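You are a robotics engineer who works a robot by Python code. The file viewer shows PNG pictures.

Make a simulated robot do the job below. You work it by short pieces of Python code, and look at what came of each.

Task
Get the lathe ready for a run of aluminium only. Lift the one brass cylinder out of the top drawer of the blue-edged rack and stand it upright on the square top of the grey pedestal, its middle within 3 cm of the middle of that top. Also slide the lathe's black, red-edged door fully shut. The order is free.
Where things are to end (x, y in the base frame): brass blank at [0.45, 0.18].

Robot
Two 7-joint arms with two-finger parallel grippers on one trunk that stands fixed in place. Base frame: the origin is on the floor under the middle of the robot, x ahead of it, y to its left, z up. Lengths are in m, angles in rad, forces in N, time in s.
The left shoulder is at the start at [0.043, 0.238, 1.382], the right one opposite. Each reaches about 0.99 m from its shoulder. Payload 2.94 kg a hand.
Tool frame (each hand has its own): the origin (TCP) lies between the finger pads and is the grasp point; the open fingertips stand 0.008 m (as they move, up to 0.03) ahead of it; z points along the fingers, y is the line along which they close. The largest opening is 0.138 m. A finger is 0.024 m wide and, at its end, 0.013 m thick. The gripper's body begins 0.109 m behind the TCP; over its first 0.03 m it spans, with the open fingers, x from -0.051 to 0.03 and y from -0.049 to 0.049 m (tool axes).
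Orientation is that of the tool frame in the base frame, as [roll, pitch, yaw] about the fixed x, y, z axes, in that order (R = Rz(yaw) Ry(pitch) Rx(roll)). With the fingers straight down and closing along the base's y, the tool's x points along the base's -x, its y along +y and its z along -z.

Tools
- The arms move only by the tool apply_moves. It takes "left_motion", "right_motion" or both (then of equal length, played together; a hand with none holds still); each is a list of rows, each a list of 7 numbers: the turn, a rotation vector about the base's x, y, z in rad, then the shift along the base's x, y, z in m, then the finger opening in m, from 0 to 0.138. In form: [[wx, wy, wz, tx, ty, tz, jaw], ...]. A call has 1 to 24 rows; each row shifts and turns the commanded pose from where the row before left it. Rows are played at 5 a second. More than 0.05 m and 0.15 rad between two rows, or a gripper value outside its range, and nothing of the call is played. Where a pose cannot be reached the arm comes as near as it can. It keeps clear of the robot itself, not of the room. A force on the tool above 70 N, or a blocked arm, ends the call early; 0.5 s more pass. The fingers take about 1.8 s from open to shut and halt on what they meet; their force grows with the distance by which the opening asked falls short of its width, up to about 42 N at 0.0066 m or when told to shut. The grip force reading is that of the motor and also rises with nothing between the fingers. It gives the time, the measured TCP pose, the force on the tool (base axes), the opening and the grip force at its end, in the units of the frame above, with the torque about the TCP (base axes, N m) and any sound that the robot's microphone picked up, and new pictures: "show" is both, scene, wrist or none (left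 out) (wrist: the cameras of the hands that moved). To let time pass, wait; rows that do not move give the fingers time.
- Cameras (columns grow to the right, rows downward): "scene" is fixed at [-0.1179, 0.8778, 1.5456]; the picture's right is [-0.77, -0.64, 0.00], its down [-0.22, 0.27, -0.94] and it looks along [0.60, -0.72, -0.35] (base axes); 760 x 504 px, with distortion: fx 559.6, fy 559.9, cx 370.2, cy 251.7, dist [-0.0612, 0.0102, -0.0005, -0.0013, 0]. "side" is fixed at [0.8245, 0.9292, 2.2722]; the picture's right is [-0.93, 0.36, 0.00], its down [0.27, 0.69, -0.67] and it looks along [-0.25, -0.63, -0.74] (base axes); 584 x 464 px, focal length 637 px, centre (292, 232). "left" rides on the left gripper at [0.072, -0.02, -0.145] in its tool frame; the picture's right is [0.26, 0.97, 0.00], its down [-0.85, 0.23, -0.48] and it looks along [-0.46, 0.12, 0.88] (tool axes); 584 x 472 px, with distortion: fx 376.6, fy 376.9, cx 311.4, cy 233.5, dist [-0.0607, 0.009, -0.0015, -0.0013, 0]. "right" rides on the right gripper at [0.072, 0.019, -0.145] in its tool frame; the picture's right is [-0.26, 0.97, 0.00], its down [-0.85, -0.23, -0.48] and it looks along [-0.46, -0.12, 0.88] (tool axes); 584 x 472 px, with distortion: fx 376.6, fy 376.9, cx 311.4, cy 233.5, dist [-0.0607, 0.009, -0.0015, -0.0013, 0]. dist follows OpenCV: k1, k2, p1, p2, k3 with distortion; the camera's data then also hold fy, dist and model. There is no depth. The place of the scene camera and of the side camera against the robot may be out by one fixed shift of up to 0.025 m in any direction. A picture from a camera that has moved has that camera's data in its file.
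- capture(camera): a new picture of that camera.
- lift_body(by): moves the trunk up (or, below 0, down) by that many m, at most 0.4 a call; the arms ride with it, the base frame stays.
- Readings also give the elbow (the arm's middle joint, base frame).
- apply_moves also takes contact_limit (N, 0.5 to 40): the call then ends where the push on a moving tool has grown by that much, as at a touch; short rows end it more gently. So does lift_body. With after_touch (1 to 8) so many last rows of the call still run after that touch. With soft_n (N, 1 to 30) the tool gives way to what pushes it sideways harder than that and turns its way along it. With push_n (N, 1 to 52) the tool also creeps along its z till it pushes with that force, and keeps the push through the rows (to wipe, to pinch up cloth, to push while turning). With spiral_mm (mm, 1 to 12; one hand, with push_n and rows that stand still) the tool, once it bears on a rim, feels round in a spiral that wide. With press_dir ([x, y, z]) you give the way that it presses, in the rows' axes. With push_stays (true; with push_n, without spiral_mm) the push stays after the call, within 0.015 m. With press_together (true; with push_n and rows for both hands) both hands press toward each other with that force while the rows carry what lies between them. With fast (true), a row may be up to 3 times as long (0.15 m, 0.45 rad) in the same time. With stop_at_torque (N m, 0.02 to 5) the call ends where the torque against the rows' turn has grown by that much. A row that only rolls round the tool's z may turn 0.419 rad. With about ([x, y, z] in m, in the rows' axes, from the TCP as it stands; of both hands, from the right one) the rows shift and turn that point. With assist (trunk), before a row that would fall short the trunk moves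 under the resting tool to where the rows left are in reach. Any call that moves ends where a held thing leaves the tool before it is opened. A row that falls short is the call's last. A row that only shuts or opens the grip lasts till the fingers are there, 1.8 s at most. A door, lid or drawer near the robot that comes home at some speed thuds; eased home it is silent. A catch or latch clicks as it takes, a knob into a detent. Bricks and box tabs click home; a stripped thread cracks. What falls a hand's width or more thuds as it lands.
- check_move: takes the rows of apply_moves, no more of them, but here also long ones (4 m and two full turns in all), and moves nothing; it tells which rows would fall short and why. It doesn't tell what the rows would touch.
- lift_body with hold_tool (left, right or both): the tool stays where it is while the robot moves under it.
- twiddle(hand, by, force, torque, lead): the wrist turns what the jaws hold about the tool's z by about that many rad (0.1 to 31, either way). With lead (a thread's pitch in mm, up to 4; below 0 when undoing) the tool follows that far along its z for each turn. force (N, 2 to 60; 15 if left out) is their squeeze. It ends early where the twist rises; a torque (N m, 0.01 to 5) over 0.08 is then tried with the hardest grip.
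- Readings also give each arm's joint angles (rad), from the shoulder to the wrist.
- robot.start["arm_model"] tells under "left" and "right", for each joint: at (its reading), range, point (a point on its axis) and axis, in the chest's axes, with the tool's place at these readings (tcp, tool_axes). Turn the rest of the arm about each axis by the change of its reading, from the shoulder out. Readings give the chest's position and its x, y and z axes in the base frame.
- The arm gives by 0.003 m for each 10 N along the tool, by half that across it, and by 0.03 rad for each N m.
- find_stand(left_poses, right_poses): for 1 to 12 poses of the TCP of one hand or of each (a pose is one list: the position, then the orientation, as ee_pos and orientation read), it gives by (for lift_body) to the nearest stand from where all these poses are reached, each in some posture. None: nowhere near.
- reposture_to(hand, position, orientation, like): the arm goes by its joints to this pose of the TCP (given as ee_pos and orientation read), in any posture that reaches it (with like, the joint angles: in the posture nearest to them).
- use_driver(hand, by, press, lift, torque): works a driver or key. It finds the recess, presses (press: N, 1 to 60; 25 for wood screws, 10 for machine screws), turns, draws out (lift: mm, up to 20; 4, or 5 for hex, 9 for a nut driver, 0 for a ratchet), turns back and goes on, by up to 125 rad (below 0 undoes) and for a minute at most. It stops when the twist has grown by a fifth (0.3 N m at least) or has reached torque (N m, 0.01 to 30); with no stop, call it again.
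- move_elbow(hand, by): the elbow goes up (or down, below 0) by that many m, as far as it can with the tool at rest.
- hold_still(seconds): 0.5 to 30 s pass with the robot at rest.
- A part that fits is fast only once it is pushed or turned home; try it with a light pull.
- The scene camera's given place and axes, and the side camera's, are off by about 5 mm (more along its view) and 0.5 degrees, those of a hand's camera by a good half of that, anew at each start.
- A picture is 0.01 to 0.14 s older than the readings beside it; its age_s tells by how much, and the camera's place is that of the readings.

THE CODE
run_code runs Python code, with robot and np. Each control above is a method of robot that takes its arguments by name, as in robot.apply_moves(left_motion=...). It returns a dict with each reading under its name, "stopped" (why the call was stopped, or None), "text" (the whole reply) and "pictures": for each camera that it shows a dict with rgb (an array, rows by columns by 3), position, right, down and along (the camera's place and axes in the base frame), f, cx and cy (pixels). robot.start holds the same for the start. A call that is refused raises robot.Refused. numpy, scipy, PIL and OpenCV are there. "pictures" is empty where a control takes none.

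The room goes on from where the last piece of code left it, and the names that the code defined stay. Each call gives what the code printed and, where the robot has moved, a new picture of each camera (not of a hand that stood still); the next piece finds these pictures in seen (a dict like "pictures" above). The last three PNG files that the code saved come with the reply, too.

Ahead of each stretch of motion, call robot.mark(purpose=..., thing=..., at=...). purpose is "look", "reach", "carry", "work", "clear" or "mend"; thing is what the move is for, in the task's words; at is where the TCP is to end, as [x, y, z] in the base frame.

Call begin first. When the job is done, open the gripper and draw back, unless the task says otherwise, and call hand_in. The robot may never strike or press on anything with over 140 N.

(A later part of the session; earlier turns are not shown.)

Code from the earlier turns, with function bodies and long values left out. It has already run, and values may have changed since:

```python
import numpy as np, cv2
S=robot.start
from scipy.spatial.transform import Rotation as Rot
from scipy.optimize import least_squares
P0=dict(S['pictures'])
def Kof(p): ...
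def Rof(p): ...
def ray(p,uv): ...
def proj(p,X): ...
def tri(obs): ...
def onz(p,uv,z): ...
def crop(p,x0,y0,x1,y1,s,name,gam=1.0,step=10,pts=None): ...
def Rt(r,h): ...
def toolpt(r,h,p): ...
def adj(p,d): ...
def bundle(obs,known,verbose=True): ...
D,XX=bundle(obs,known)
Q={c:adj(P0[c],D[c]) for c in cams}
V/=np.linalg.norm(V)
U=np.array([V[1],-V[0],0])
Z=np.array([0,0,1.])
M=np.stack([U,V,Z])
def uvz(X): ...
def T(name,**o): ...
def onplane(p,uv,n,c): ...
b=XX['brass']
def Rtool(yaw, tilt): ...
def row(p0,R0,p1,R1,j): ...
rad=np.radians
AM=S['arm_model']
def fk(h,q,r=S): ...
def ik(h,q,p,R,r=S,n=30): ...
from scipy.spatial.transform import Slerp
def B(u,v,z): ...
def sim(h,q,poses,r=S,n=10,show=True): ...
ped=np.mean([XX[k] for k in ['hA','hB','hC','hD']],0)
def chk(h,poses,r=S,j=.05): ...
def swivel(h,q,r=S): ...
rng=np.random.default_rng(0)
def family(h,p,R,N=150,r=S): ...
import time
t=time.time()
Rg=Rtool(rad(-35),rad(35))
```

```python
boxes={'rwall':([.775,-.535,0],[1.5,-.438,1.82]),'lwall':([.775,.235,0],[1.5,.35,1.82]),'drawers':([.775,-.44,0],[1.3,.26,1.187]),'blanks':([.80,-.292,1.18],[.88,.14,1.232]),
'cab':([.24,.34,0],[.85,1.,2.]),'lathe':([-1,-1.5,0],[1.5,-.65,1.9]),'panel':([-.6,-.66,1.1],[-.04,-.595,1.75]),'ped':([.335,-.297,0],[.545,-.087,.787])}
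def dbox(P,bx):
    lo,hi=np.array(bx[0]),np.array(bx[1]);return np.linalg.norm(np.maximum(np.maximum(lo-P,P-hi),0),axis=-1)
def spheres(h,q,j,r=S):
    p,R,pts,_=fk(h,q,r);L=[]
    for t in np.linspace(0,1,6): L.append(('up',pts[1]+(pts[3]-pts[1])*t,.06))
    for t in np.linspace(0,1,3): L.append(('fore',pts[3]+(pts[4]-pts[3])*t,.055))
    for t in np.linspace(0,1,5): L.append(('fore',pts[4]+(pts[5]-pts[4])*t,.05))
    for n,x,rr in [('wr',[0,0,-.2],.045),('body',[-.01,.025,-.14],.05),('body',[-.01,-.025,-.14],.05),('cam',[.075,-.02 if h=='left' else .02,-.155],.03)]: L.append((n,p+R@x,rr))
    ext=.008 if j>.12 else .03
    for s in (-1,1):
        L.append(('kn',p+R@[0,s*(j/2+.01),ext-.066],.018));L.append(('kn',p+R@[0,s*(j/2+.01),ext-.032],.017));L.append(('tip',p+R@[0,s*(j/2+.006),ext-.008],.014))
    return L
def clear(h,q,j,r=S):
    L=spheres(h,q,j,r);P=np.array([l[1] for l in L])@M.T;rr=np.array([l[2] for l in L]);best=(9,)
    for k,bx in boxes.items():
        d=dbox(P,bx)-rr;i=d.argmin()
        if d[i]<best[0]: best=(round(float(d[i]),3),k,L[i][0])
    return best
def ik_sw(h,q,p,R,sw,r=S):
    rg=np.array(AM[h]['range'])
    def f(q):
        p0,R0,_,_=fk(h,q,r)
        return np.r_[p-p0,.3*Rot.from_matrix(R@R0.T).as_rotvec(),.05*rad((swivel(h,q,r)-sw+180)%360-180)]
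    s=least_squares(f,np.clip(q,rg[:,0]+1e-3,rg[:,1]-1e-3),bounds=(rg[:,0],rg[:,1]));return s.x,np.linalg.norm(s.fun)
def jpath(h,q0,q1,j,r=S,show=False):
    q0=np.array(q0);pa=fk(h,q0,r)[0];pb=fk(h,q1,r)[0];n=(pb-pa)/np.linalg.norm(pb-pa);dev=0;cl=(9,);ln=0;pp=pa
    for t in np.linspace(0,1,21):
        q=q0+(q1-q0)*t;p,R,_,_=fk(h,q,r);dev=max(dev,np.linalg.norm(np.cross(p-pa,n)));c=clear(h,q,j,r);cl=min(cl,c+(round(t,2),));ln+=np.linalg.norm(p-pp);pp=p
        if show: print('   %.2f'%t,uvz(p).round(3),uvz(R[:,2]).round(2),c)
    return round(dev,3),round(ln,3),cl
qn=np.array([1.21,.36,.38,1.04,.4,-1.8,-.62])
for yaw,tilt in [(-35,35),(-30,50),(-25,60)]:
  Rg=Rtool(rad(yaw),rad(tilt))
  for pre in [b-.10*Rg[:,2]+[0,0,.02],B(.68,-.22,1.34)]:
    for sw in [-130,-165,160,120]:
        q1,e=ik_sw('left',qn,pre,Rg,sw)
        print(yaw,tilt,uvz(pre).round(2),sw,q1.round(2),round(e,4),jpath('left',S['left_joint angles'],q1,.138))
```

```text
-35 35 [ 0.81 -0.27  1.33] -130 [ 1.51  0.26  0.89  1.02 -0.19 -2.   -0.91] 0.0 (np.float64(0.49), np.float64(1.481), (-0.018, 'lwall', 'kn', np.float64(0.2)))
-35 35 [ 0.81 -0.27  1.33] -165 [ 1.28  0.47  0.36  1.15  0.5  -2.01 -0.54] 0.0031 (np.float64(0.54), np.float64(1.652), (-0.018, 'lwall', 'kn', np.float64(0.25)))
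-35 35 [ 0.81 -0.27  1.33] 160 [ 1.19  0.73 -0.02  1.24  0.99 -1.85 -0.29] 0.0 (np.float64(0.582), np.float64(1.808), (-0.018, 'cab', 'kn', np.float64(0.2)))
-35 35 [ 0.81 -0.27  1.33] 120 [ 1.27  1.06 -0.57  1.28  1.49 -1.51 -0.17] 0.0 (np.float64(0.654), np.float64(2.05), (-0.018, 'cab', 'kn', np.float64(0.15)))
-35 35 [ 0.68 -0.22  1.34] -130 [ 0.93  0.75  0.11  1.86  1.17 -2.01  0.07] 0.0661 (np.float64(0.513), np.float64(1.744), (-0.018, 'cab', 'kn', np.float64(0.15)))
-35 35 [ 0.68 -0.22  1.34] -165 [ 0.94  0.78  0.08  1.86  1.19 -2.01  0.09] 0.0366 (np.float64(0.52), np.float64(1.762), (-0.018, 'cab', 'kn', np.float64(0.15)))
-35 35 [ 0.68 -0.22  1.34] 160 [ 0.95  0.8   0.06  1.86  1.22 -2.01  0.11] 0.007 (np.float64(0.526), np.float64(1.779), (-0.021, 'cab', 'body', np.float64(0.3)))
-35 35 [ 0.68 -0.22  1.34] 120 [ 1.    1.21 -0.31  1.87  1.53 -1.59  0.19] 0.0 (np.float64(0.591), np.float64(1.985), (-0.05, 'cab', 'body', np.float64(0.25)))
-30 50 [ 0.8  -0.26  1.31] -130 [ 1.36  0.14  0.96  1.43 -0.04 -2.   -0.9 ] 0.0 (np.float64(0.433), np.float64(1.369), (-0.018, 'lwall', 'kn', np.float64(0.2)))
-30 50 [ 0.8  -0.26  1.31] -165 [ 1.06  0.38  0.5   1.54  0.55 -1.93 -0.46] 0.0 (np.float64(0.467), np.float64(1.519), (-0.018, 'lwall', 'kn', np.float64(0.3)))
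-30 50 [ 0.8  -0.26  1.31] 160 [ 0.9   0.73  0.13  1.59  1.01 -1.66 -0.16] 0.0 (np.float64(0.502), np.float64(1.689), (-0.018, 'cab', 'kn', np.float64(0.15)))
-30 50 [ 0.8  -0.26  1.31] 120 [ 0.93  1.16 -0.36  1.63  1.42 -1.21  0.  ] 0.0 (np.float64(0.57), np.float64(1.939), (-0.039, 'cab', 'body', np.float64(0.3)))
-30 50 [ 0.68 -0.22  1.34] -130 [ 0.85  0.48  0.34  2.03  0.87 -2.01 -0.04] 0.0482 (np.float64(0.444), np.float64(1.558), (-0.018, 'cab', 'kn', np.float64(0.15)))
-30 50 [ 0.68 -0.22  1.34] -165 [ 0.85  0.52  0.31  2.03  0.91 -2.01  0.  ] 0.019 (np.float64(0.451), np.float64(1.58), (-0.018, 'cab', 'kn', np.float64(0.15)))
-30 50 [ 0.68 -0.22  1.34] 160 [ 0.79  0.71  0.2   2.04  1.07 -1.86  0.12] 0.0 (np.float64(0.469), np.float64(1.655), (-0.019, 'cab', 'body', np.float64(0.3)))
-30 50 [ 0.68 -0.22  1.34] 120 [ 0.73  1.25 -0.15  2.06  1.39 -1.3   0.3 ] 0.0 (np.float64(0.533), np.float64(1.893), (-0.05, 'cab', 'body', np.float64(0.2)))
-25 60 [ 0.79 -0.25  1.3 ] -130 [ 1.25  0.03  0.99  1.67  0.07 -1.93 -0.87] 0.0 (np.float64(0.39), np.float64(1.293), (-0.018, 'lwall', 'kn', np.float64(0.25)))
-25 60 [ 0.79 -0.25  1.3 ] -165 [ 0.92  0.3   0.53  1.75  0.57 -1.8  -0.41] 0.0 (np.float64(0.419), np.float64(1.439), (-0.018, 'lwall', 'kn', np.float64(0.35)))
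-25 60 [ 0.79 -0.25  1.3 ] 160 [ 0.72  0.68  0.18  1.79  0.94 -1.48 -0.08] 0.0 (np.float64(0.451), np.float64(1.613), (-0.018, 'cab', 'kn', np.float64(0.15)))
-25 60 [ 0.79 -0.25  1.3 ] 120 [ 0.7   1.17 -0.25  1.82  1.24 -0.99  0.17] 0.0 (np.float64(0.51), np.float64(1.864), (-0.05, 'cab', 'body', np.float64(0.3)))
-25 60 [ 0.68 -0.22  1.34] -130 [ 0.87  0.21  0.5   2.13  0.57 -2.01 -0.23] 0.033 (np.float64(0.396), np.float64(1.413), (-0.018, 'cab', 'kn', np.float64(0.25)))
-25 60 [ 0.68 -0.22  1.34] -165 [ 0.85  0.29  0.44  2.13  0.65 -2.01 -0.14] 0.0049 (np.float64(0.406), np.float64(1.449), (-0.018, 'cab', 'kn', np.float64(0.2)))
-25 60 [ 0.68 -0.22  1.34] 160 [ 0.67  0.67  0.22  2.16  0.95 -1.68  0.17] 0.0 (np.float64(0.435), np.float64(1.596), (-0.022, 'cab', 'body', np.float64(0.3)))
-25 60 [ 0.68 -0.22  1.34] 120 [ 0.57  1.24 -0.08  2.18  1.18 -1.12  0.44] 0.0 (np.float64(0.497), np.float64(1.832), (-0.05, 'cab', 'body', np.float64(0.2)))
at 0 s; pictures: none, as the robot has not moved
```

```python
rgL=np.array(AM['left']['range'])
def margin(h,q):
    rg=np.array(AM[h]['range']);m=np.minimum(q-rg[:,0],rg[:,1]-q);return m.min(),m.argmin()+1
q0=np.array([1.2,0.,1.5,1.8,2.2,1.5,1.5])
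sws=[-70,-90,-110,-130,-150,-170,170,150]
print(sws)
for tilt in [45,60]:
  for nm,p in [('grasp',b),('lift',b+[0,0,.07]),('out',B(.66,-.3,1.28)),('mid',B(.55,-.26,1.1)),('above',ped+[0,0,.18]),('place',ped+[0,0,.06])]:
    for yaw in ([-20,-35,-50] if nm in('grasp','lift') else [-50,-70,-90,-110]):
        s=''
        for sw in sws:
            q,e=ik_sw('left',q0,p,Rtool(rad(yaw),rad(tilt)),sw)
            s+=(' %.2f(%d)'%margin('left',q)) if e<1e-3 else '    -   '
        print(tilt,nm.ljust(6),str(yaw).rjust(4),s)
```

```text
[-70, -90, -110, -130, -150, -170, 170, 150]
45 grasp   -20  0.26(3) 0.37(2) 0.34(2) 0.11(5)    -       -       -       -   
45 grasp   -35  0.28(3) 0.44(6) 0.31(6) 0.07(5)    -       -       -       -   
45 grasp   -50  0.29(3) 0.33(6) 0.24(6) 0.10(5)    -       -       -       -   
45 lift    -20  0.32(3) 0.41(2) 0.38(6) 0.18(5)    -       -       -       -   
45 lift    -35  0.34(3) 0.39(6) 0.26(6) 0.12(5)    -       -       -       -   
45 lift    -50  0.33(3) 0.29(6) 0.20(6) 0.15(5)    -       -       -       -   
45 out     -50  0.28(6) 0.04(6)    -       -       -       -       -       -   
45 out     -70  0.09(6)    -       -       -       -       -       -       -   
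45 out     -90     -       -       -       -       -       -       -       -   
45 out    -110     -       -       -       -       -       -       -       -   
45 mid     -50  0.02(3)    -       -       -       -       -       -       -   
45 mid     -70  0.13(3)    -       -       -       -       -       -       -   
45 mid     -90  0.09(6)    -       -       -       -       -       -       -   
45 mid    -110  0.02(6)    -       -       -       -       -       -       -   
45 above   -50     -       -       -       -       -       -       -       -   
45 above   -70     -       -       -       -       -       -       -       -   
45 above   -90  0.01(3)    -       -       -       -       -       -       -   
45 above  -110  0.10(3)    -       -       -       -       -       -       -   
45 place   -50     -       -       -       -       -       -       -       -   
45 place   -70     -       -       -       -       -       -       -       -   
45 place   -90     -    0.00(2)    -       -       -       -       -       -   
45 place  -110  0.08(3) 0.04(2)    -       -       -       -       -       -   
60 grasp   -20  0.18(3) 0.23(5) 0.02(5)    -       -       -       -       -   
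60 grasp   -35  0.22(3) 0.30(5) 0.04(5)    -       -       -       -       -   
60 grasp   -50  0.22(3) 0.26(6) 0.11(5)    -       -       -       -       -   
60 lift    -20  0.24(3) 0.32(5) 0.11(5)    -       -       -       -       -   
60 lift    -35  0.27(3) 0.34(6) 0.10(5)    -       -       -       -       -   
60 lift    -50  0.27(3) 0.22(6) 0.15(5)    -       -       -       -       -   
60 out     -50  0.13(6)    -       -       -       -       -       -       -   
60 out     -70     -       -       -       -       -       -       -       -   
60 out     -90     -       -       -       -       -       -       -       -   
60 out    -110     -       -       -       -       -       -       -       -   
60 mid     -50     -       -       -       -       -       -       -       -   
60 mid     -70     -       -       -       -       -       -       -       -   
60 mid     -90     -       -       -       -       -       -       -       -   
60 mid    -110     -       -       -       -       -       -       -       -   
60 above   -50     -       -       -       -       -       -       -       -   
60 above   -70     -       -       -       -       -       -       -       -   
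60 above   -90     -       -       -       -       -       -       -       -   
60 above  -110     -       -       -       -       -       -       -       -   
60 place   -50     -       -       -       -       -       -       -       -   
60 place   -70     -       -       -       -       -       -       -       -   
60 place   -90     -       -       -       -       -       -       -       -   
60 place  -110  0.10(6)    -       -       -       -       -       -       -
at 0 s; pictures: none, as the robot has not moved
```

```python
def lifted(dz):
    return {'chest axes':S['chest axes'],'chest position':np.array(S['chest position'])+[0,0,dz]}
def best(h,p,R,q0,r,sws):
    bb=None
    for sw in sws:
        q,e=ik_sw(h,q0,p,R,sw,r)
        if e<1e-3:
            m=margin(h,q)
            if bb is None or m[0]>bb[0]: bb=(m[0],m[1],sw,q)
    return bb
sws=[-60,-70,-80,-90,-105]
t=time.time()
for dz in [0,.1,.2]:
 r=lifted(dz)
 for tilt in [20,35]:
  for nm,p in [('grasp',b),('out',B(.68,-.26,1.28)),('mid',B(.58,-.22,1.1)),('above',ped+[0,0,.16]),('place',ped+[0,0,.06])]:
    s=''
    for yaw in ([-5,-20,-35,-50] if nm in('grasp','lift') else [-30,-60,-90,-120]):
        bb=best('left',p,Rtool(rad(yaw),rad(tilt)),q0,r,sws)
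        s+=' | %4d: '%yaw+('%.2f(%d) %4d'%bb[:3] if bb else '     -      ')
    print(dz,tilt,nm.ljust(6),s)
print(time.time()-t)
```

```text
0 20 grasp   |   -5: 0.52(2)  -80 |  -20: 0.53(3)  -80 |  -35: 0.51(6)  -80 |  -50: 0.44(6)  -80
0 20 out     |  -30: 0.33(2)  -70 |  -60: 0.35(6)  -70 |  -90: 0.28(6)  -60 | -120: 0.14(6)  -60
0 20 mid     |  -30: 0.08(3)  -70 |  -60: 0.17(2)  -70 |  -90: 0.23(2)  -70 | -120: 0.26(2)  -70
0 20 above   |  -30:      -       |  -60:      -       |  -90:      -       | -120:      -      
0 20 place   |  -30:      -       |  -60:      -       |  -90:      -       | -120:      -      
0 35 grasp   |   -5: 0.37(2)  -80 |  -20: 0.45(3)  -80 |  -35: 0.46(3)  -80 |  -50: 0.43(6)  -80
0 35 out     |  -30: 0.31(2)  -70 |  -60: 0.27(3)  -60 |  -90: 0.11(6)  -60 | -120:      -      
0 35 mid     |  -30: 0.00(3)  -70 |  -60: 0.16(3)  -70 |  -90: 0.21(6)  -70 | -120: 0.18(3)  -60
0 35 above   |  -30:      -       |  -60:      -       |  -90:      -       | -120: 0.08(2)  -70
0 35 place   |  -30:      -       |  -60:      -       |  -90:      -       | -120: 0.09(2)  -70
0.1 20 grasp   |   -5: 0.46(2)  -80 |  -20: 0.49(2)  -90 |  -35: 0.57(6)  -90 |  -50: 0.52(6)  -90
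0.1 20 out     |  -30: 0.28(3)  -70 |  -60: 0.33(3)  -70 |  -90: 0.32(6)  -70 | -120: 0.28(3)  -60
0.1 20 mid     |  -30: 0.00(3)  -70 |  -60: 0.08(3)  -70 |  -90: 0.17(3)  -70 | -120: 0.23(3)  -70
0.1 20 above   |  -30:      -       |  -60:      -       |  -90:      -       | -120:      -      
0.1 20 place   |  -30:      -       |  -60:      -       |  -90:      -       | -120:      -      
0.1 35 grasp   |   -5: 0.33(2)  -80 |  -20: 0.38(3)  -80 |  -35: 0.49(2)  -90 |  -50: 0.47(6)  -90
0.1 35 out     |  -30: 0.21(3)  -70 |  -60: 0.31(3)  -70 |  -90: 0.23(6)  -60 | -120: 0.03(6)  -60
0.1 35 mid     |  -30:      -       |  -60: 0.14(2)  -80 |  -90: 0.19(6)  -80 | -120: 0.24(6)  -70
0.1 35 above   |  -30:      -       |  -60:      -       |  -90:      -       | -120: 0.09(2)  -70
0.1 35 place   |  -30:      -       |  -60:      -       |  -90: 0.02(2)  -80 | -120: 0.13(3)  -70
0.2 20 grasp   |   -5: 0.42(3)  -80 |  -20: 0.48(2)  -90 |  -35: 0.55(2) -105 |  -50: 0.49(4) -105
0.2 20 out     |  -30: 0.19(3)  -70 |  -60: 0.28(2)  -80 |  -90: 0.34(6)  -80 | -120: 0.34(6)  -70
0.2 20 mid     |  -30:      -       |  -60: 0.05(2)  -80 |  -90: 0.13(2)  -80 | -120: 0.19(3)  -70
0.2 20 above   |  -30:      -       |  -60:      -       |  -90:      -       | -120:      -      
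0.2 20 place   |  -30:      -       |  -60:      -       |  -90: 0.02(2)  -70 | -120: 0.05(2)  -70
0.2 35 grasp   |   -5: 0.31(3)  -80 |  -20: 0.37(2)  -90 |  -35: 0.47(3)  -90 |  -50: 0.55(6) -105
0.2 35 out     |  -30: 0.17(2)  -80 |  -60: 0.31(6)  -80 |  -90: 0.25(6)  -70 | -120: 0.15(6)  -60
0.2 35 mid     |  -30:      -       |  -60: 0.15(2)  -80 |  -90: 0.27(2)  -80 | -120: 0.26(6)  -80
0.2 35 above   |  -30:      -       |  -60:      -       |  -90: 0.02(2)  -80 | -120: 0.13(3)  -70
0.2 35 place   |  -30:      -       |  -60:      -       |  -90: 0.12(2)  -80 | -120: 0.22(2)  -80
20.30038619041443
at 0 s; pictures: none, as the robot has not moved
```

```python
print([uvz(onplane(Q['side'],uv,V,.35)) for uv in [(497,463),(583,314)]])
print('screen',[uvz(onplane(Q['scene'],uv,V,-.626)) for uv in [(620,9),(710,12),(690,82),(547,217)]])
print('estop',uvz(onplane(Q['side'],(277,27),V,-.60)))
for tilt in [35,40,45]:
  Rg=Rtool(rad(-40),rad(tilt))
  for y2 in [-90,-105,-120]:
    f=lambda y:Rtool(rad(y),rad(tilt))
    print(tilt,y2,chk('left',[(b-.1*Rg[:,2],Rg),(b,Rg),(b+[0,0,.07],Rg),(B(.68,-.26,1.28),f(-55)),(B(.58,-.22,1.1),f((y2-55)/2-5)),(ped+[0,0,.14],f(y2)),(ped+[0,0,.045],f(y2)),(ped+[0,0,.05]-.1*f(y2)[:,2],f(y2))]))
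qr=np.array([.8,.3,0,1.5,-1.2,-.8,0.])
sws=[110,130,150,170,-170]
for yaw,tilt,z in [(-15,90,1.25),(-20,90,1.22),(-15,75,1.22),(-15,105,1.28),(-20,105,1.3)]:
    Rd=Rtool(rad(yaw),rad(tilt))
    for u in [.64,.4,.18]:
        s=''
        for sw in sws:
            q,e=ik_sw('right',qr,B(u,-.595,z)-.012*Rd[:,2],Rd,sw)
            s+=(' %.2f(%d)'%margin('right',q)) if e<1e-3 else '    -   '
            if sw==150: qq=q
        print(yaw,tilt,z,u,s,qq.round(2),uvz(fk('right',qq)[2][3]).round(2))
```

```text
[array([0.2102, 0.35  , 0.2189]), array([0.2017, 0.35  , 1.0486])]
screen [array([-0.1421, -0.626 ,  1.6128]), array([-0.3696, -0.626 ,  1.613 ]), array([-0.349 , -0.626 ,  1.4522]), array([-0.0202, -0.626 ,  1.1137])]
estop [-0.197  -0.6     1.3466]
35 -90 every row is in reach
35 -105 every row is in reach
35 -120 every row is in reach
40 -90 every row is in reach
40 -105 every row is in reach
40 -120 every row is in reach
45 -90 every row is in reach
45 -105 every row is in reach
45 -120 every row is in reach
-15 90 1.25 0.64  0.54(2) 0.44(2) 0.32(2) 0.17(2) 0.01(2) [ 1.12 -0.08 -0.66  0.77 -0.87 -1.07  1.5 ] [ 0.16 -0.35  1.19]
-15 90 1.25 0.4  0.37(6) 0.51(6) 0.66(2) 0.40(2) 0.13(2) [ 0.61  0.26 -0.67  1.83 -0.79 -1.31  1.08] [-0.02 -0.4   1.06]
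-15 90 1.25 0.18  0.06(4) 0.08(4) 0.10(4) 0.10(4) 0.09(4) [ 0.14  0.49 -0.48  2.42 -0.72 -1.26  0.91] [-0.21 -0.36  1.02]
-20 90 1.22 0.64  0.43(2) 0.36(2) 0.26(2) 0.13(2) 0.00(2) [ 1.18 -0.15 -0.71  0.57 -0.9  -1.12  1.65] [ 0.18 -0.33  1.2 ]
-20 90 1.22 0.4  0.29(6) 0.45(6) 0.63(2) 0.39(2) 0.12(2) [ 0.6   0.23 -0.71  1.73 -0.89 -1.36  1.18] [-0.02 -0.39  1.05]
-20 90 1.22 0.18  0.14(4) 0.16(4) 0.18(4) 0.19(4) 0.19(4) [ 0.13  0.47 -0.55  2.33 -0.86 -1.29  1.02] [-0.21 -0.36  1.01]
-15 75 1.22 0.64  0.56(2) 0.46(2) 0.33(2) 0.19(2) 0.03(2) [ 1.18 -0.07 -0.69  0.83 -0.49 -1.18  1.32] [ 0.17 -0.35  1.21]
-15 75 1.22 0.4  0.31(6) 0.36(6) 0.48(6) 0.40(2) 0.12(2) [ 0.68  0.26 -0.65  1.88 -0.51 -1.53  0.98] [-0.   -0.41  1.08]
-15 75 1.22 0.18     -    0.01(4) 0.03(4) 0.05(4) 0.05(4) [ 0.26  0.49 -0.47  2.48 -0.44 -1.58  0.8 ] [-0.18 -0.39  1.03]
-15 105 1.28 0.64  0.49(2) 0.40(2) 0.29(2) 0.16(2) 0.01(2) [ 1.12 -0.11 -0.57  0.62 -1.34 -0.98  1.8 ] [ 0.16 -0.34  1.19]
-15 105 1.28 0.4  0.45(6) 0.67(6) 0.66(2) 0.41(2) 0.15(2) [ 0.56  0.26 -0.64  1.73 -1.11 -1.1   1.28] [-0.04 -0.39  1.05]
-15 105 1.28 0.18  0.19(4) 0.21(4) 0.22(4) 0.22(4) 0.19(4) [ 0.07  0.48 -0.44  2.3  -1.03 -0.96  1.14] [-0.23 -0.34  1.01]
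-20 105 1.3 0.64  0.43(2) 0.35(2) 0.25(2) 0.12(2) 0.00(2) [ 1.21 -0.15 -0.57  0.5  -1.3  -1.07  1.79] [ 0.18 -0.33  1.22]
-20 105 1.3 0.4  0.34(6) 0.56(6) 0.62(2) 0.38(2) 0.12(2) [ 0.62  0.22 -0.65  1.7  -1.12 -1.21  1.23] [-0.01 -0.39  1.06]
-20 105 1.3 0.18  0.17(4) 0.20(4) 0.21(4) 0.22(4) 0.21(4) [ 0.16  0.47 -0.49  2.3  -1.04 -1.12  1.08] [-0.2  -0.36  1.02]
at 0 s; pictures: scene, side
```

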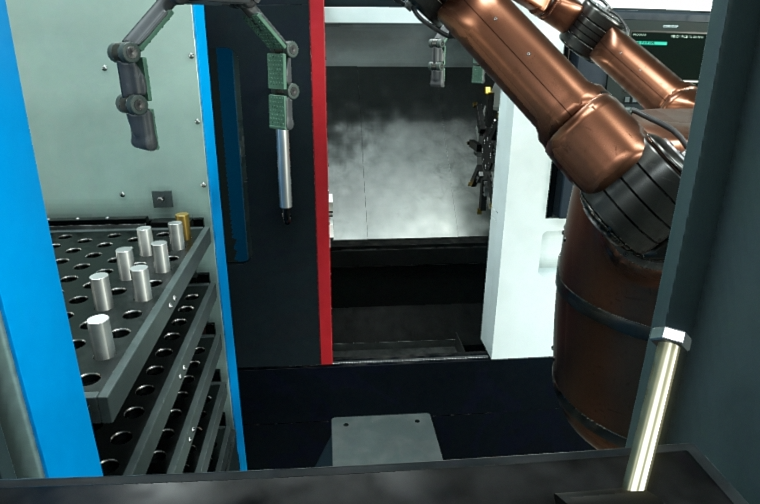

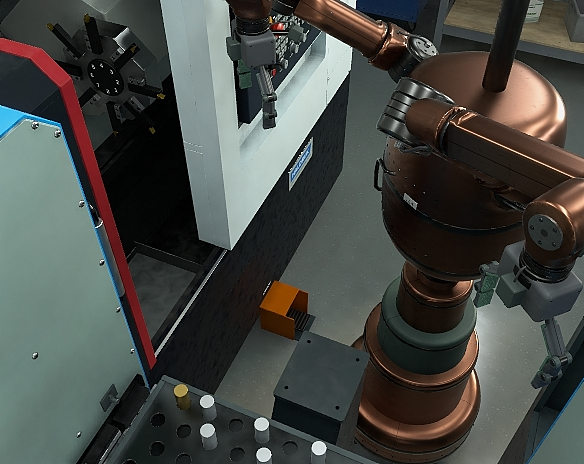

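```python
from scipy.interpolate import PchipInterpolator
def plan(h,r,poses,j0,j1,n=None,vmax=.04,wmax=.11,jspan=(0,1)):
    Ps=np.array([r[h+'_ee_pos']]+[p for p,_ in poses]);Rs=Rot.from_matrix([Rt(r,h)]+[R for _,R in poses])
    seg=np.maximum(np.linalg.norm(np.diff(Ps,axis=0),axis=1)/vmax,(Rs[1:]*Rs[:-1].inv()).magnitude()/wmax)
    s=np.r_[0,np.cumsum(seg)];fp=PchipInterpolator(s,Ps);fr=Slerp(s,Rs)
    if n is None: n=int(np.ceil(s[-1]+2.5))
    k=np.arange(n);w=np.minimum(1,np.minimum(k+1,n-k)/3.);ss=np.minimum(np.r_[0,np.cumsum(w)]/w.sum()*s[-1],s[-1])
    P=fp(ss);R=fr(ss).as_matrix()
    J=j0+(j1-j0)*np.clip(((k+1)/n-jspan[0])/(jspan[1]-jspan[0]),0,1)
    rows=[[float(x) for x in row(P[i],R[i],P[i+1],R[i+1],J[i])] for i in range(n)]
    return rows,P,R
def preview(h,r,rows,P,R,show=False):
    q=np.array(r[h+'_joint angles']);cl=(9,)
    for i in range(len(rows)):
        q,e=ik(h,q,P[i+1],R[i+1],r);c=clear(h,q,rows[i][6],r);cl=min(cl,c+(i,))
        if show: print(i,uvz(P[i+1]).round(3),q.round(2),round(e,3),c)
    a=np.array(rows);print(len(rows),'rows, max',np.linalg.norm(a[:,3:6],axis=1).max().round(3),np.linalg.norm(a[:,:3],axis=1).max().round(3),'clear',cl,'q',q.round(2))
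def rep(r,h):
    q=np.array(r[h+'_joint angles'])
    print('stopped',r['stopped'],'t',r['time_s'],'tcp',r[h+'_ee_pos'],'uvz',uvz(r[h+'_ee_pos']),'ori',r[h+'_orientation'],'F',r[h+'_contact_force'],'T',r[h+'_torque'],'w',r[h+'_width'],r[h+'_grasp_force'])
    print('q',q,'elbow uvz',uvz(r[h+'_elbow']),'sw',swivel(h,q,r).round(),'chest',r['chest position'])
fL=lambda y:Rtool(rad(y),rad(40))
Rg=fL(-40)
grasp=np.array([b[0],b[1],1.212])-.015*Rg[:,2]
pre=grasp-.06*Rg[:,2]+[0,0,.015]
rows,P,R=plan('left',S,[(pre,Rg)],.138,.06,jspan=(0,.8))
preview('left',S,rows,P,R)
robot.mark(purpose='reach',thing='brass cylinder',at=[float(x) for x in grasp])
r=robot.apply_moves(left_motion=rows);rep(r,'left');print(pre)
```

```text
16 rows, max 0.036 0.07 clear (0.022, 'blanks', 'tip', 15) q [1.95 0.27 2.22 1.29 1.83 1.54 1.31]
stopped None t 3.9 tcp [0.7739, 0.3726, 1.2841] uvz [ 0.8105 -0.2842  1.2841] ori [3.139, 0.695, 2.443] F [-0.8, -0.4, 0.9] T [0.02, 0.01, 0.03] w 0.0603 0.0
q [1.96  0.269 2.22  1.297 1.827 1.531 1.314] elbow uvz [ 0.4376 -0.1323  1.4971] sw -67.0 chest [0.0064, -0.0, 1.3487]
[0.773  0.3748 1.2845]
at 4 s; pictures: scene, left, side
```

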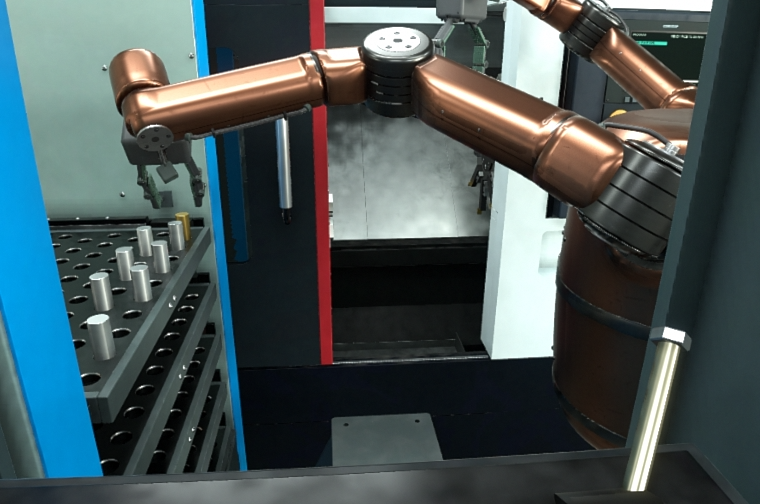

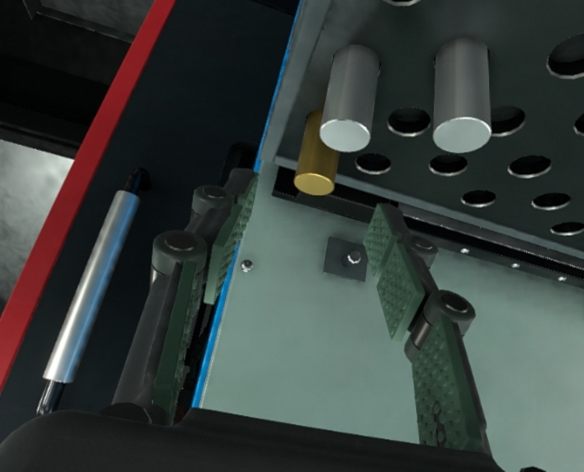

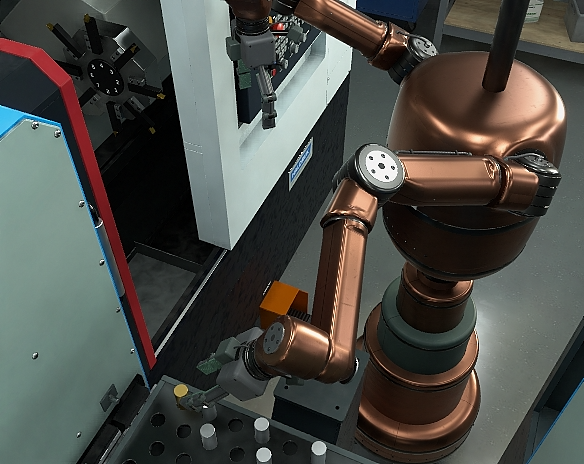

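```python
P1=dict(seen);r1=r
Q1=adj(P1['left'],D['left'])
pts=[proj(Q1,XX[k]) for k in ['brass','al1','al2']]+[proj(Q1,toolpt(r,'left',[sx*.012,sy*.030,.03])) for sx in(-1,1) for sy in (-1,1)]
print(np.array(pts))
crop(P1['left'],220,90,500,270,4,'a.png',gam=.7,step=20,pts=pts)
crop(P1['left'],20,150,200,420,4,'b.png',gam=.6,step=20)
crop(P1['scene'],110,90,310,260,6,'c.png',gam=.7,pts=[proj(Q['scene'],toolpt(r,'left',[sx*.012,sy*.030,.03])) for sx in(-1,1) for sy in (-1,1)])
```

```text
[[315.1481 181.9996]
 [347.2952 133.87  ]
 [461.5204 132.562 ]
 [253.3962 214.1562]
 [361.8593 240.0492]
 [262.5216 171.8508]
 [376.6675 200.7867]]
at 4 s; pictures: a.png, b.png, c.png
```

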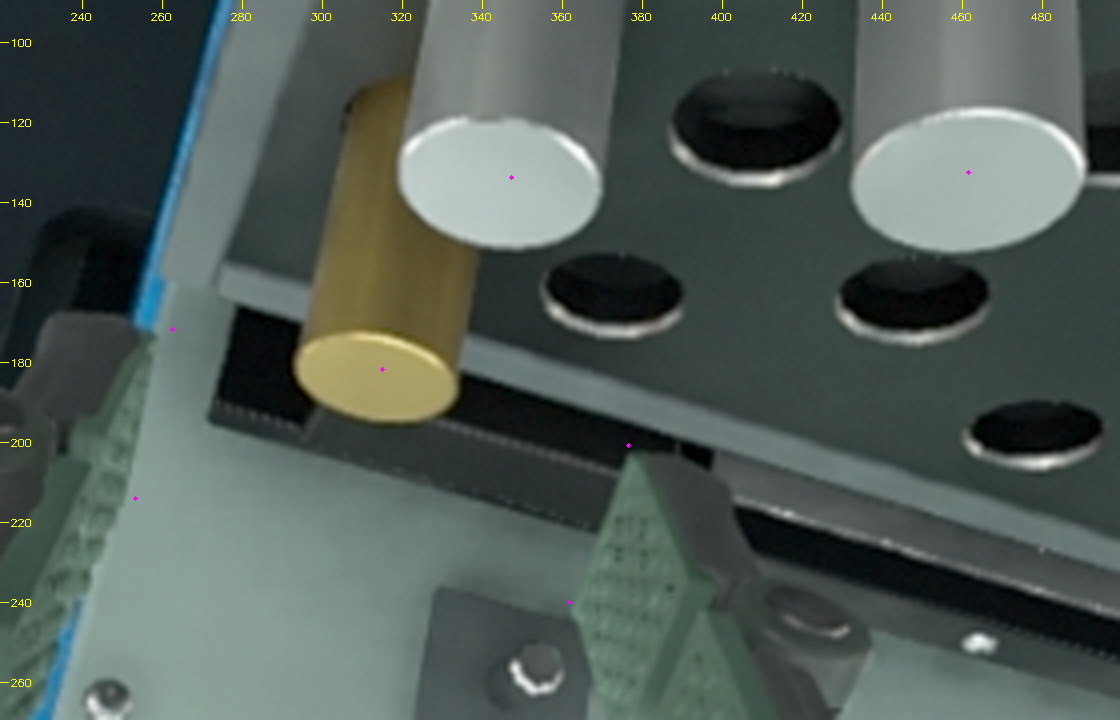

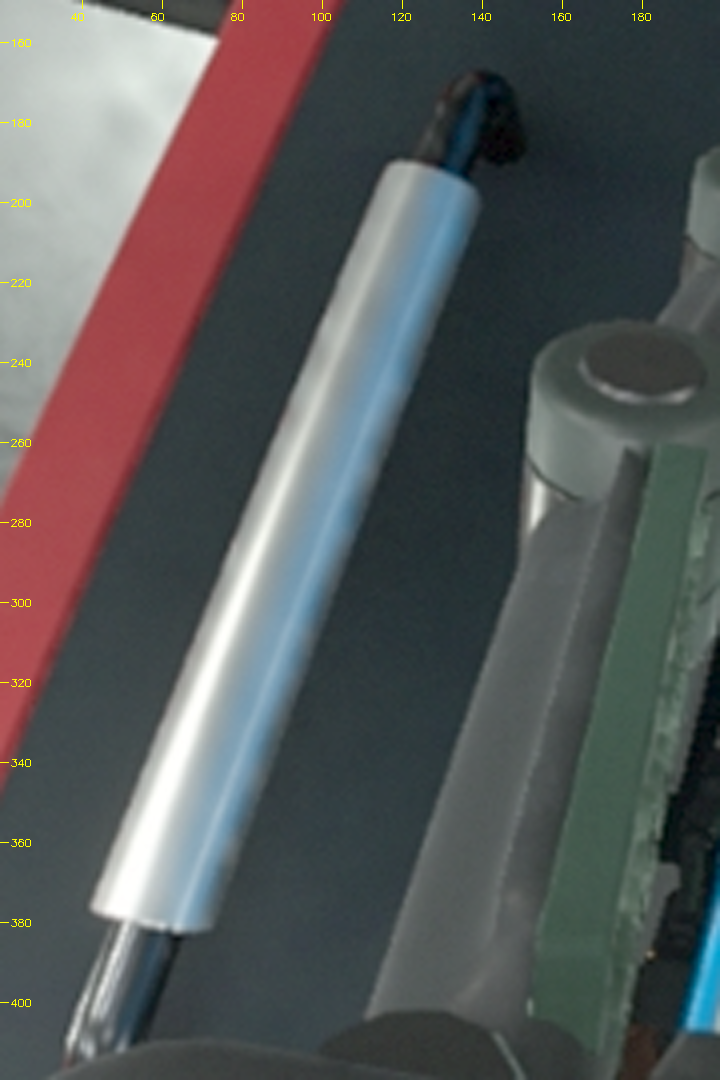

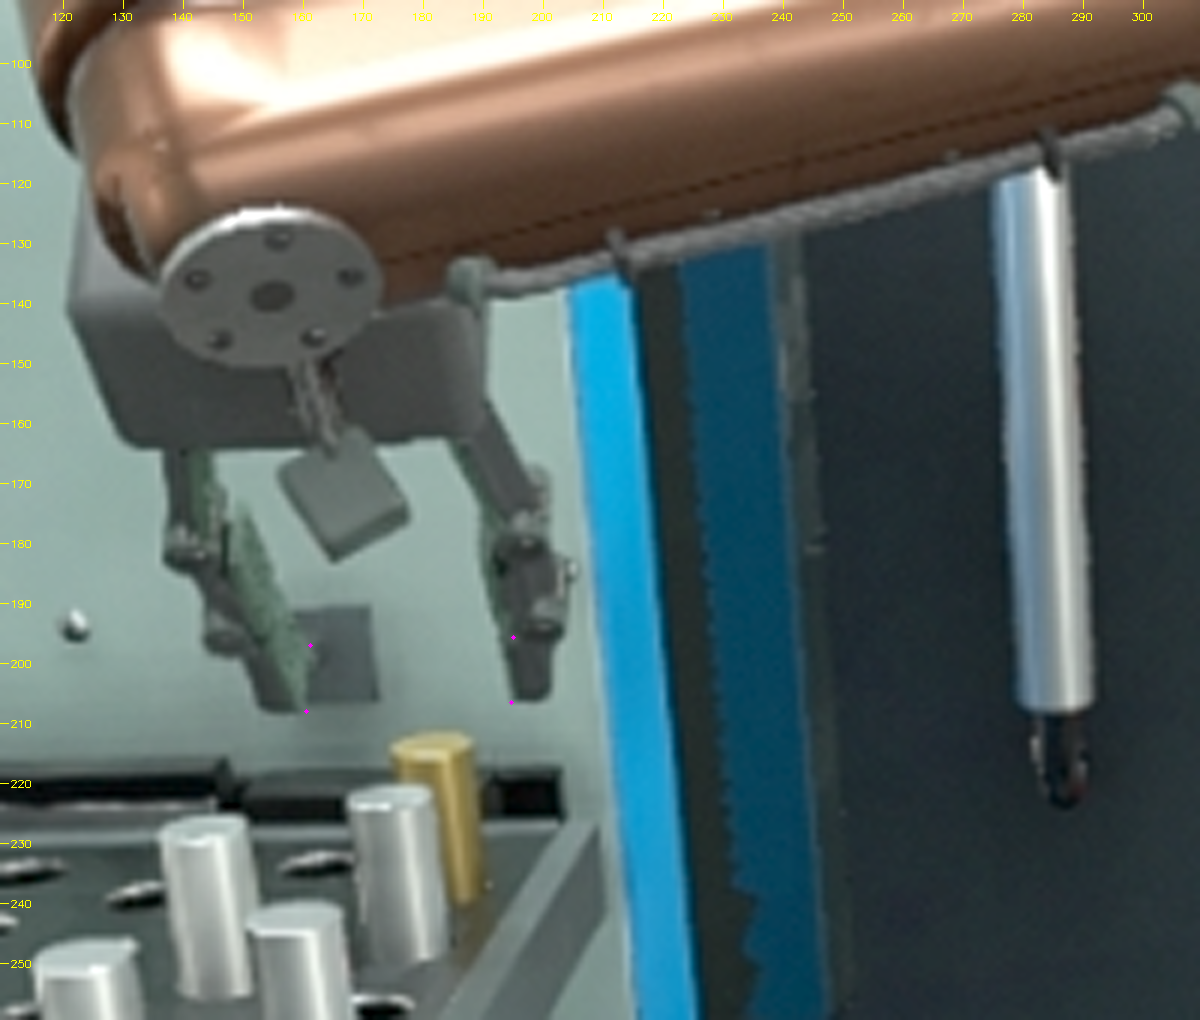

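```python
Q['left1']=Q1
hb=T('handle bottom',scene=(285.5,206.5),left1=(127,197),right=(459,322))
ht=T('handle top',side=(97,222),left1=(58,378.5))
print('hdia',12.5*((hb-Q['scene']['position'])@Q['scene']['along'])/559.6)
CMD={'left':(pre.copy(),Rg.copy())}
def state(h,r):
    s=dict(r);s[h+'_ee_pos']=CMD[h][0];s[h+'_orientation']=Rot.from_matrix(CMD[h][1]).as_euler('xyz');return s
rows,P,R=plan('left',state('left',r),[(grasp,Rg)],.06,.05,vmax=.016)
preview('left',r,rows,P,R)
r=robot.apply_moves(left_motion=rows+[[0,0,0,0,0,0,.05]]);rep(r,'left');print(grasp);CMD['left']=(grasp.copy(),Rg)
if r['stopped'] is None and np.linalg.norm(np.array(r['left_ee_pos'])-grasp)<.003 and np.linalg.norm(r['left_contact_force'])<4:
    r=robot.apply_moves(left_motion=[[0,0,0,0,0,0,.015]]);rep(r,'left')
```

```text
handle bottom [0.874  0.0321 1.1667] uvz [ 0.6404 -0.5957  1.1667] [array([-0.1, -1.1]), array([ 0.8, -1.4]), array([-0.5, -0.6])]
handle top [0.8717 0.0346 1.3845] uvz [ 0.6405 -0.5923  1.3845] [array([-0.6,  0.6]), array([-1.9,  0.4])]
hdia 0.029688148893694775
8 rows, max 0.012 0.0 clear (0.0, 'blanks', 'kn', 4) q [1.87 0.24 2.28 1.22 1.89 1.43 1.33]
stopped None t 5.9 tcp [0.802, 0.3509, 1.2228] uvz [ 0.815  -0.3194  1.2228] ori [-3.136, 0.698, 2.446] F [0.5, -0.7, 0.8] T [0.02, 0.0, 0.03] w 0.0507 0.0
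q [1.836 0.218 2.225 1.211 1.946 1.473 1.347] elbow uvz [ 0.4423 -0.1412  1.4446] sw -72.0 chest [0.0063, 0.0001, 1.3488]
[0.8025 0.35   1.2235]
stopped None t 7.2 tcp [0.8026, 0.3479, 1.2215] uvz [ 0.8133 -0.322   1.2215] ori [-3.136, 0.698, 2.446] F [0.2, 0.4, -0.4] T [-0.02, 0.0, -0.03] w 0.0249 34.8
q [1.838 0.216 2.225 1.215 1.948 1.473 1.347] elbow uvz [ 0.4426 -0.143   1.4449] sw -72.0 chest [0.0064, 0.0003, 1.3488]
at 7 s; pictures: scene, left, side
```

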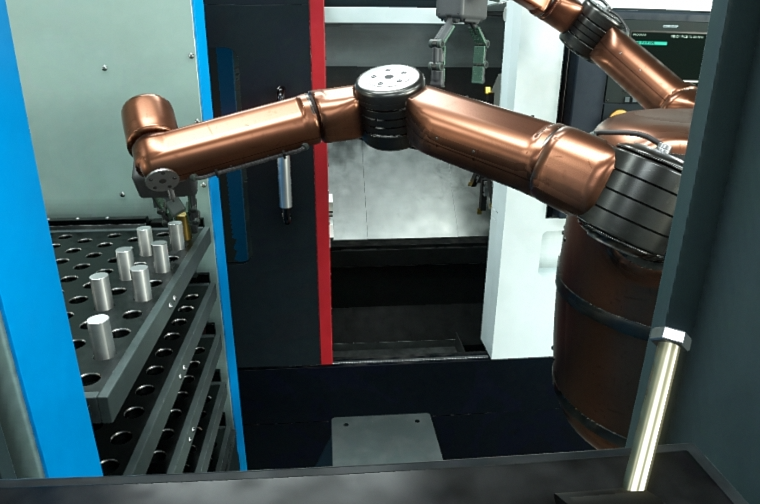

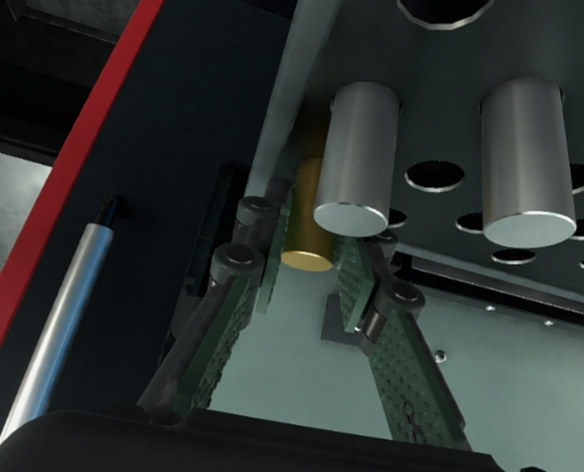

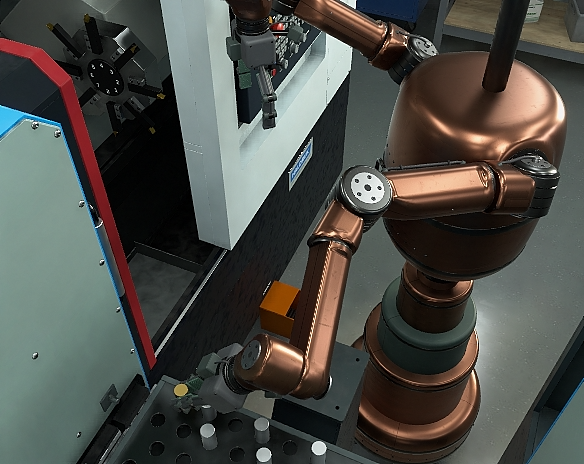

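```python
P2=dict(seen);r2=r
robot.mark(purpose='carry',thing='brass cylinder',at=[float(ped[0]),float(ped[1])+.01,.84])
up=grasp+[0,0,.075]
rows=[[0,0,0,0,0,dz,.015] for dz in [.003,.006,.009,.012,.015,.015,.01,.005]]
r=robot.apply_moves(left_motion=rows);rep(r,'left');CMD['left']=(up,Rg);print(up)
```

```text
stopped None t 9.8 tcp [0.8009, 0.3498, 1.2964] uvz [ 0.8135 -0.3194  1.2964] ori [-3.136, 0.698, 2.446] F [-0.9, -0.6, -2.1] T [0.02, 0.06, 0.03] w 0.0249 37.9
q [1.92  0.258 2.169 1.168 1.878 1.536 1.436] elbow uvz [ 0.4424 -0.1343  1.4809] sw -72.0 chest [0.0066, 0.0004, 1.3488]
[0.8025 0.35   1.2985]
at 10 s; pictures: scene, left, side
```

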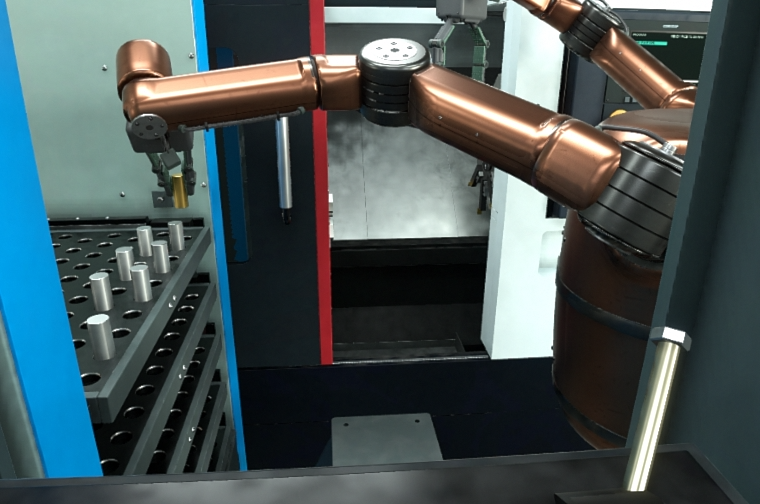

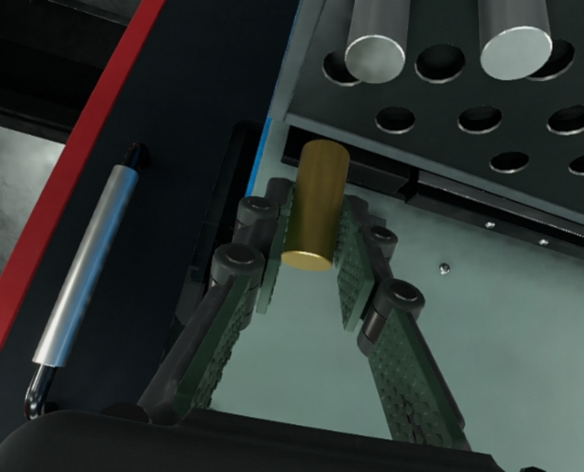

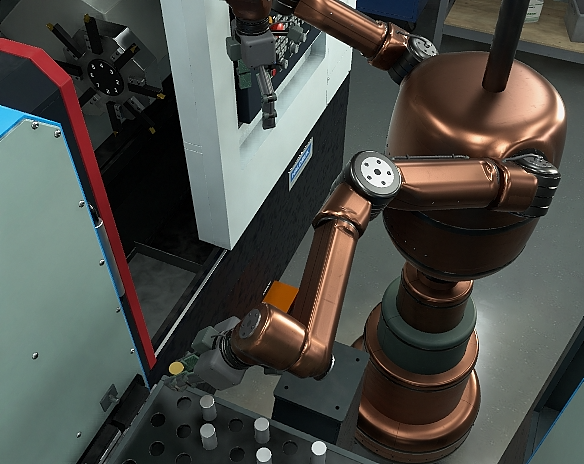

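```python
P3=dict(seen);r3=r
Q3=adj(P3['left'],D['left'])
top=tri([(Q3,(306.3,261)),(Q['side'],(176,368.5))]);print(top);top=top[0]
def circ(c,rr=.0125): return np.array([c+rr*np.array([np.cos(a),np.sin(a),0]) for a in np.linspace(0,2*np.pi,16,endpoint=False)])
W=np.vstack([circ(top),circ(top-[0,0,.055])])
crop(P3['left'],240,120,400,300,5,'a.png',gam=.7,pts=proj(Q3,W))
crop(P3['scene'],150,160,210,230,12,'b.png',gam=.7,pts=proj(Q['scene'],W))
top_t=Rt(r,'left').T@(top-np.array(r['left_ee_pos']));print(top_t)
for y2 in [-105,-120]:
    Rp=fL(y2);tgt=np.array([.448,.177,ped[2]+.055])-Rp@top_t
    poses=[(B(.70,-.28,1.295),fL(-52)),(B(.58,-.22,1.13),fL((y2-52)/2-8)),(tgt+[0,0,.10]+.02*U,Rp),(tgt+[0,0,.02],Rp)]
    rows,P,R=plan('left',state('left',r),poses,.015,.015,vmax=.035,wmax=.1)
    preview('left',r,rows,P,R,show=True)
    print(robot.check_move(left_motion=rows)['text'])
```

```text
(array([0.8077, 0.3441, 1.3085]), [array([ 4.3, -1.7]), array([ 0. , -1.3])])
[-0.0145 -0.     -0.0036]
0 [ 0.803 -0.317  1.298] [1.94 0.24 2.17 1.22 1.88 1.56 1.4 ] 0.0 (0.048, 'blanks', 'tip')
1 [ 0.78  -0.309  1.298] [1.97 0.19 2.17 1.33 1.87 1.6  1.32] 0.0 (0.045, 'blanks', 'tip')
2 [ 0.748 -0.298  1.297] [2.01 0.13 2.16 1.47 1.86 1.66 1.21] 0.0 (0.052, 'blanks', 'tip')
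3 [ 0.719 -0.288  1.296] [2.04 0.09 2.16 1.58 1.84 1.72 1.11] 0.0 (0.07, 'blanks', 'tip')
4 [ 0.694 -0.277  1.294] [2.06 0.06 2.16 1.65 1.81 1.77 1.02] 0.0 (0.091, 'blanks', 'tip')
5 [ 0.673 -0.267  1.283] [2.06 0.05 2.16 1.7  1.78 1.83 0.9 ] 0.0 (0.105, 'blanks', 'kn')
6 [ 0.653 -0.257  1.262] [2.04 0.03 2.17 1.75 1.75 1.87 0.78] 0.0 (0.113, 'drawers', 'kn')
7 [ 0.635 -0.247  1.234] [2.01 0.01 2.19 1.79 1.73 1.89 0.65] 0.0 (0.109, 'blanks', 'body')
8 [ 0.618 -0.238  1.202] [ 1.97 -0.01  2.21  1.82  1.71  1.91  0.52] 0.0 (0.096, 'blanks', 'body')
9 [ 0.602 -0.23   1.169] [ 1.93 -0.02  2.23  1.83  1.69  1.92  0.4 ] 0.0 (0.084, 'drawers', 'cam')
10 [ 0.585 -0.222  1.139] [ 1.89 -0.05  2.25  1.84  1.67  1.92  0.29] 0.0 (0.077, 'drawers', 'cam')
11 [ 0.568 -0.215  1.112] [ 1.86 -0.07  2.27  1.87  1.67  1.91  0.21] 0.0 (0.083, 'drawers', 'cam')
12 [ 0.551 -0.209  1.085] [ 1.83 -0.1   2.3   1.9   1.68  1.9   0.13] 0.0 (0.089, 'blanks', 'fore')
13 [ 0.534 -0.203  1.057] [ 1.8  -0.13  2.32  1.92  1.7   1.88  0.07] 0.0 (0.085, 'drawers', 'fore')
14 [ 0.517 -0.198  1.029] [ 1.77 -0.16  2.35  1.93  1.72  1.86  0.01] 0.0 (0.086, 'drawers', 'fore')
15 [ 0.501 -0.194  1.001] [ 1.73 -0.19  2.37  1.93  1.74  1.84 -0.04] 0.0 (0.092, 'drawers', 'fore')
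16 [ 0.486 -0.19   0.972] [ 1.69 -0.22  2.4   1.92  1.76  1.81 -0.09] 0.0 (0.101, 'drawers', 'fore')
17 [ 0.474 -0.188  0.943] [ 1.64 -0.24  2.42  1.89  1.79  1.78 -0.12] 0.0 (0.109, 'drawers', 'fore')
18 [ 0.464 -0.187  0.913] [ 1.6  -0.25  2.44  1.86  1.82  1.74 -0.14] 0.0 (0.095, 'ped', 'tip')
19 [ 0.456 -0.187  0.881] [ 1.55 -0.26  2.47  1.82  1.87  1.7  -0.14] 0.0 (0.063, 'ped', 'tip')
20 [ 0.452 -0.187  0.86 ] [ 1.51 -0.26  2.48  1.78  1.89  1.67 -0.13] 0.0 (0.042, 'ped', 'tip')
21 [ 0.449 -0.187  0.849] [ 1.49 -0.26  2.49  1.76  1.91  1.65 -0.13] 0.0 (0.031, 'ped', 'tip')
22 rows, max 0.038 0.092 clear (0.031, 'ped', 'tip', 21) q [ 1.49 -0.26  2.49  1.76  1.91  1.65 -0.13]
every row is in reach
0 [ 0.803 -0.316  1.298] [1.94 0.23 2.17 1.22 1.88 1.56 1.4 ] 0.0 (0.048, 'blanks', 'tip')
1 [ 0.779 -0.309  1.298] [1.97 0.19 2.17 1.34 1.87 1.6  1.31] 0.0 (0.044, 'blanks', 'tip')
2 [ 0.746 -0.297  1.297] [2.01 0.13 2.16 1.48 1.86 1.66 1.2 ] 0.0 (0.053, 'blanks', 'tip')
3 [ 0.717 -0.287  1.296] [2.04 0.09 2.16 1.59 1.84 1.72 1.11] 0.0 (0.072, 'blanks', 'tip')
4 [ 0.694 -0.277  1.294] [2.06 0.06 2.16 1.65 1.81 1.77 1.01] 0.0 (0.091, 'blanks', 'tip')
5 [ 0.675 -0.268  1.286] [2.06 0.06 2.16 1.69 1.77 1.83 0.9 ] 0.0 (0.104, 'blanks', 'kn')
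6 [ 0.658 -0.259  1.27 ] [2.04 0.05 2.17 1.72 1.74 1.87 0.79] 0.0 (0.114, 'drawers', 'tip')
7 [ 0.643 -0.251  1.249] [2.02 0.04 2.18 1.74 1.71 1.91 0.67] 0.0 (0.11, 'blanks', 'cam')
8 [ 0.628 -0.244  1.224] [1.99 0.03 2.19 1.75 1.68 1.93 0.56] 0.0 (0.096, 'blanks', 'cam')
9 [ 0.615 -0.236  1.197] [1.95 0.01 2.2  1.76 1.66 1.94 0.44] 0.0 (0.085, 'blanks', 'cam')
10 [ 0.601 -0.229  1.169] [ 1.91 -0.    2.22  1.76  1.63  1.95  0.34] 0.0 (0.07, 'drawers', 'cam')
11 [ 0.587 -0.223  1.142] [ 1.88 -0.02  2.23  1.76  1.61  1.95  0.23] 0.0 (0.061, 'drawers', 'cam')
12 [ 0.572 -0.217  1.117] [ 1.85 -0.05  2.25  1.77  1.59  1.94  0.14] 0.0 (0.064, 'drawers', 'cam')
13 [ 0.555 -0.211  1.091] [ 1.82 -0.08  2.26  1.79  1.59  1.93  0.06] 0.0 (0.073, 'drawers', 'cam')
14 [ 0.538 -0.205  1.063] [ 1.79 -0.11  2.29  1.81  1.59  1.91 -0.01] 0.0 (0.071, 'drawers', 'fore')
15 [ 0.52  -0.2    1.035] [ 1.75 -0.14  2.31  1.82  1.6   1.88 -0.08] 0.0 (0.067, 'drawers', 'fore')
16 [ 0.504 -0.196  1.005] [ 1.72 -0.18  2.33  1.81  1.61  1.85 -0.14] 0.0 (0.072, 'drawers', 'fore')
17 [ 0.489 -0.192  0.975] [ 1.68 -0.21  2.35  1.8   1.63  1.82 -0.18] 0.0 (0.082, 'drawers', 'fore')
18 [ 0.476 -0.19   0.944] [ 1.63 -0.23  2.36  1.77  1.64  1.78 -0.22] 0.0 (0.091, 'drawers', 'fore')
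19 [ 0.466 -0.189  0.914] [ 1.59 -0.24  2.38  1.73  1.67  1.74 -0.24] 0.0 (0.096, 'ped', 'tip')
20 [ 0.457 -0.189  0.882] [ 1.54 -0.25  2.4   1.69  1.71  1.7  -0.23] 0.0 (0.064, 'ped', 'tip')
21 [ 0.452 -0.189  0.86 ] [ 1.5  -0.25  2.42  1.66  1.73  1.67 -0.22] 0.0 (0.042, 'ped', 'tip')
22 [ 0.45  -0.19   0.849] [ 1.48 -0.25  2.42  1.64  1.75  1.65 -0.22] 0.0 (0.031, 'ped', 'tip')
23 rows, max 0.035 0.094 clear (0.031, 'ped', 'tip', 22) q [ 1.48 -0.25  2.42  1.64  1.75  1.65 -0.22]
every row is in reach
at 10 s; pictures: scene, side, a.png, b.png
```

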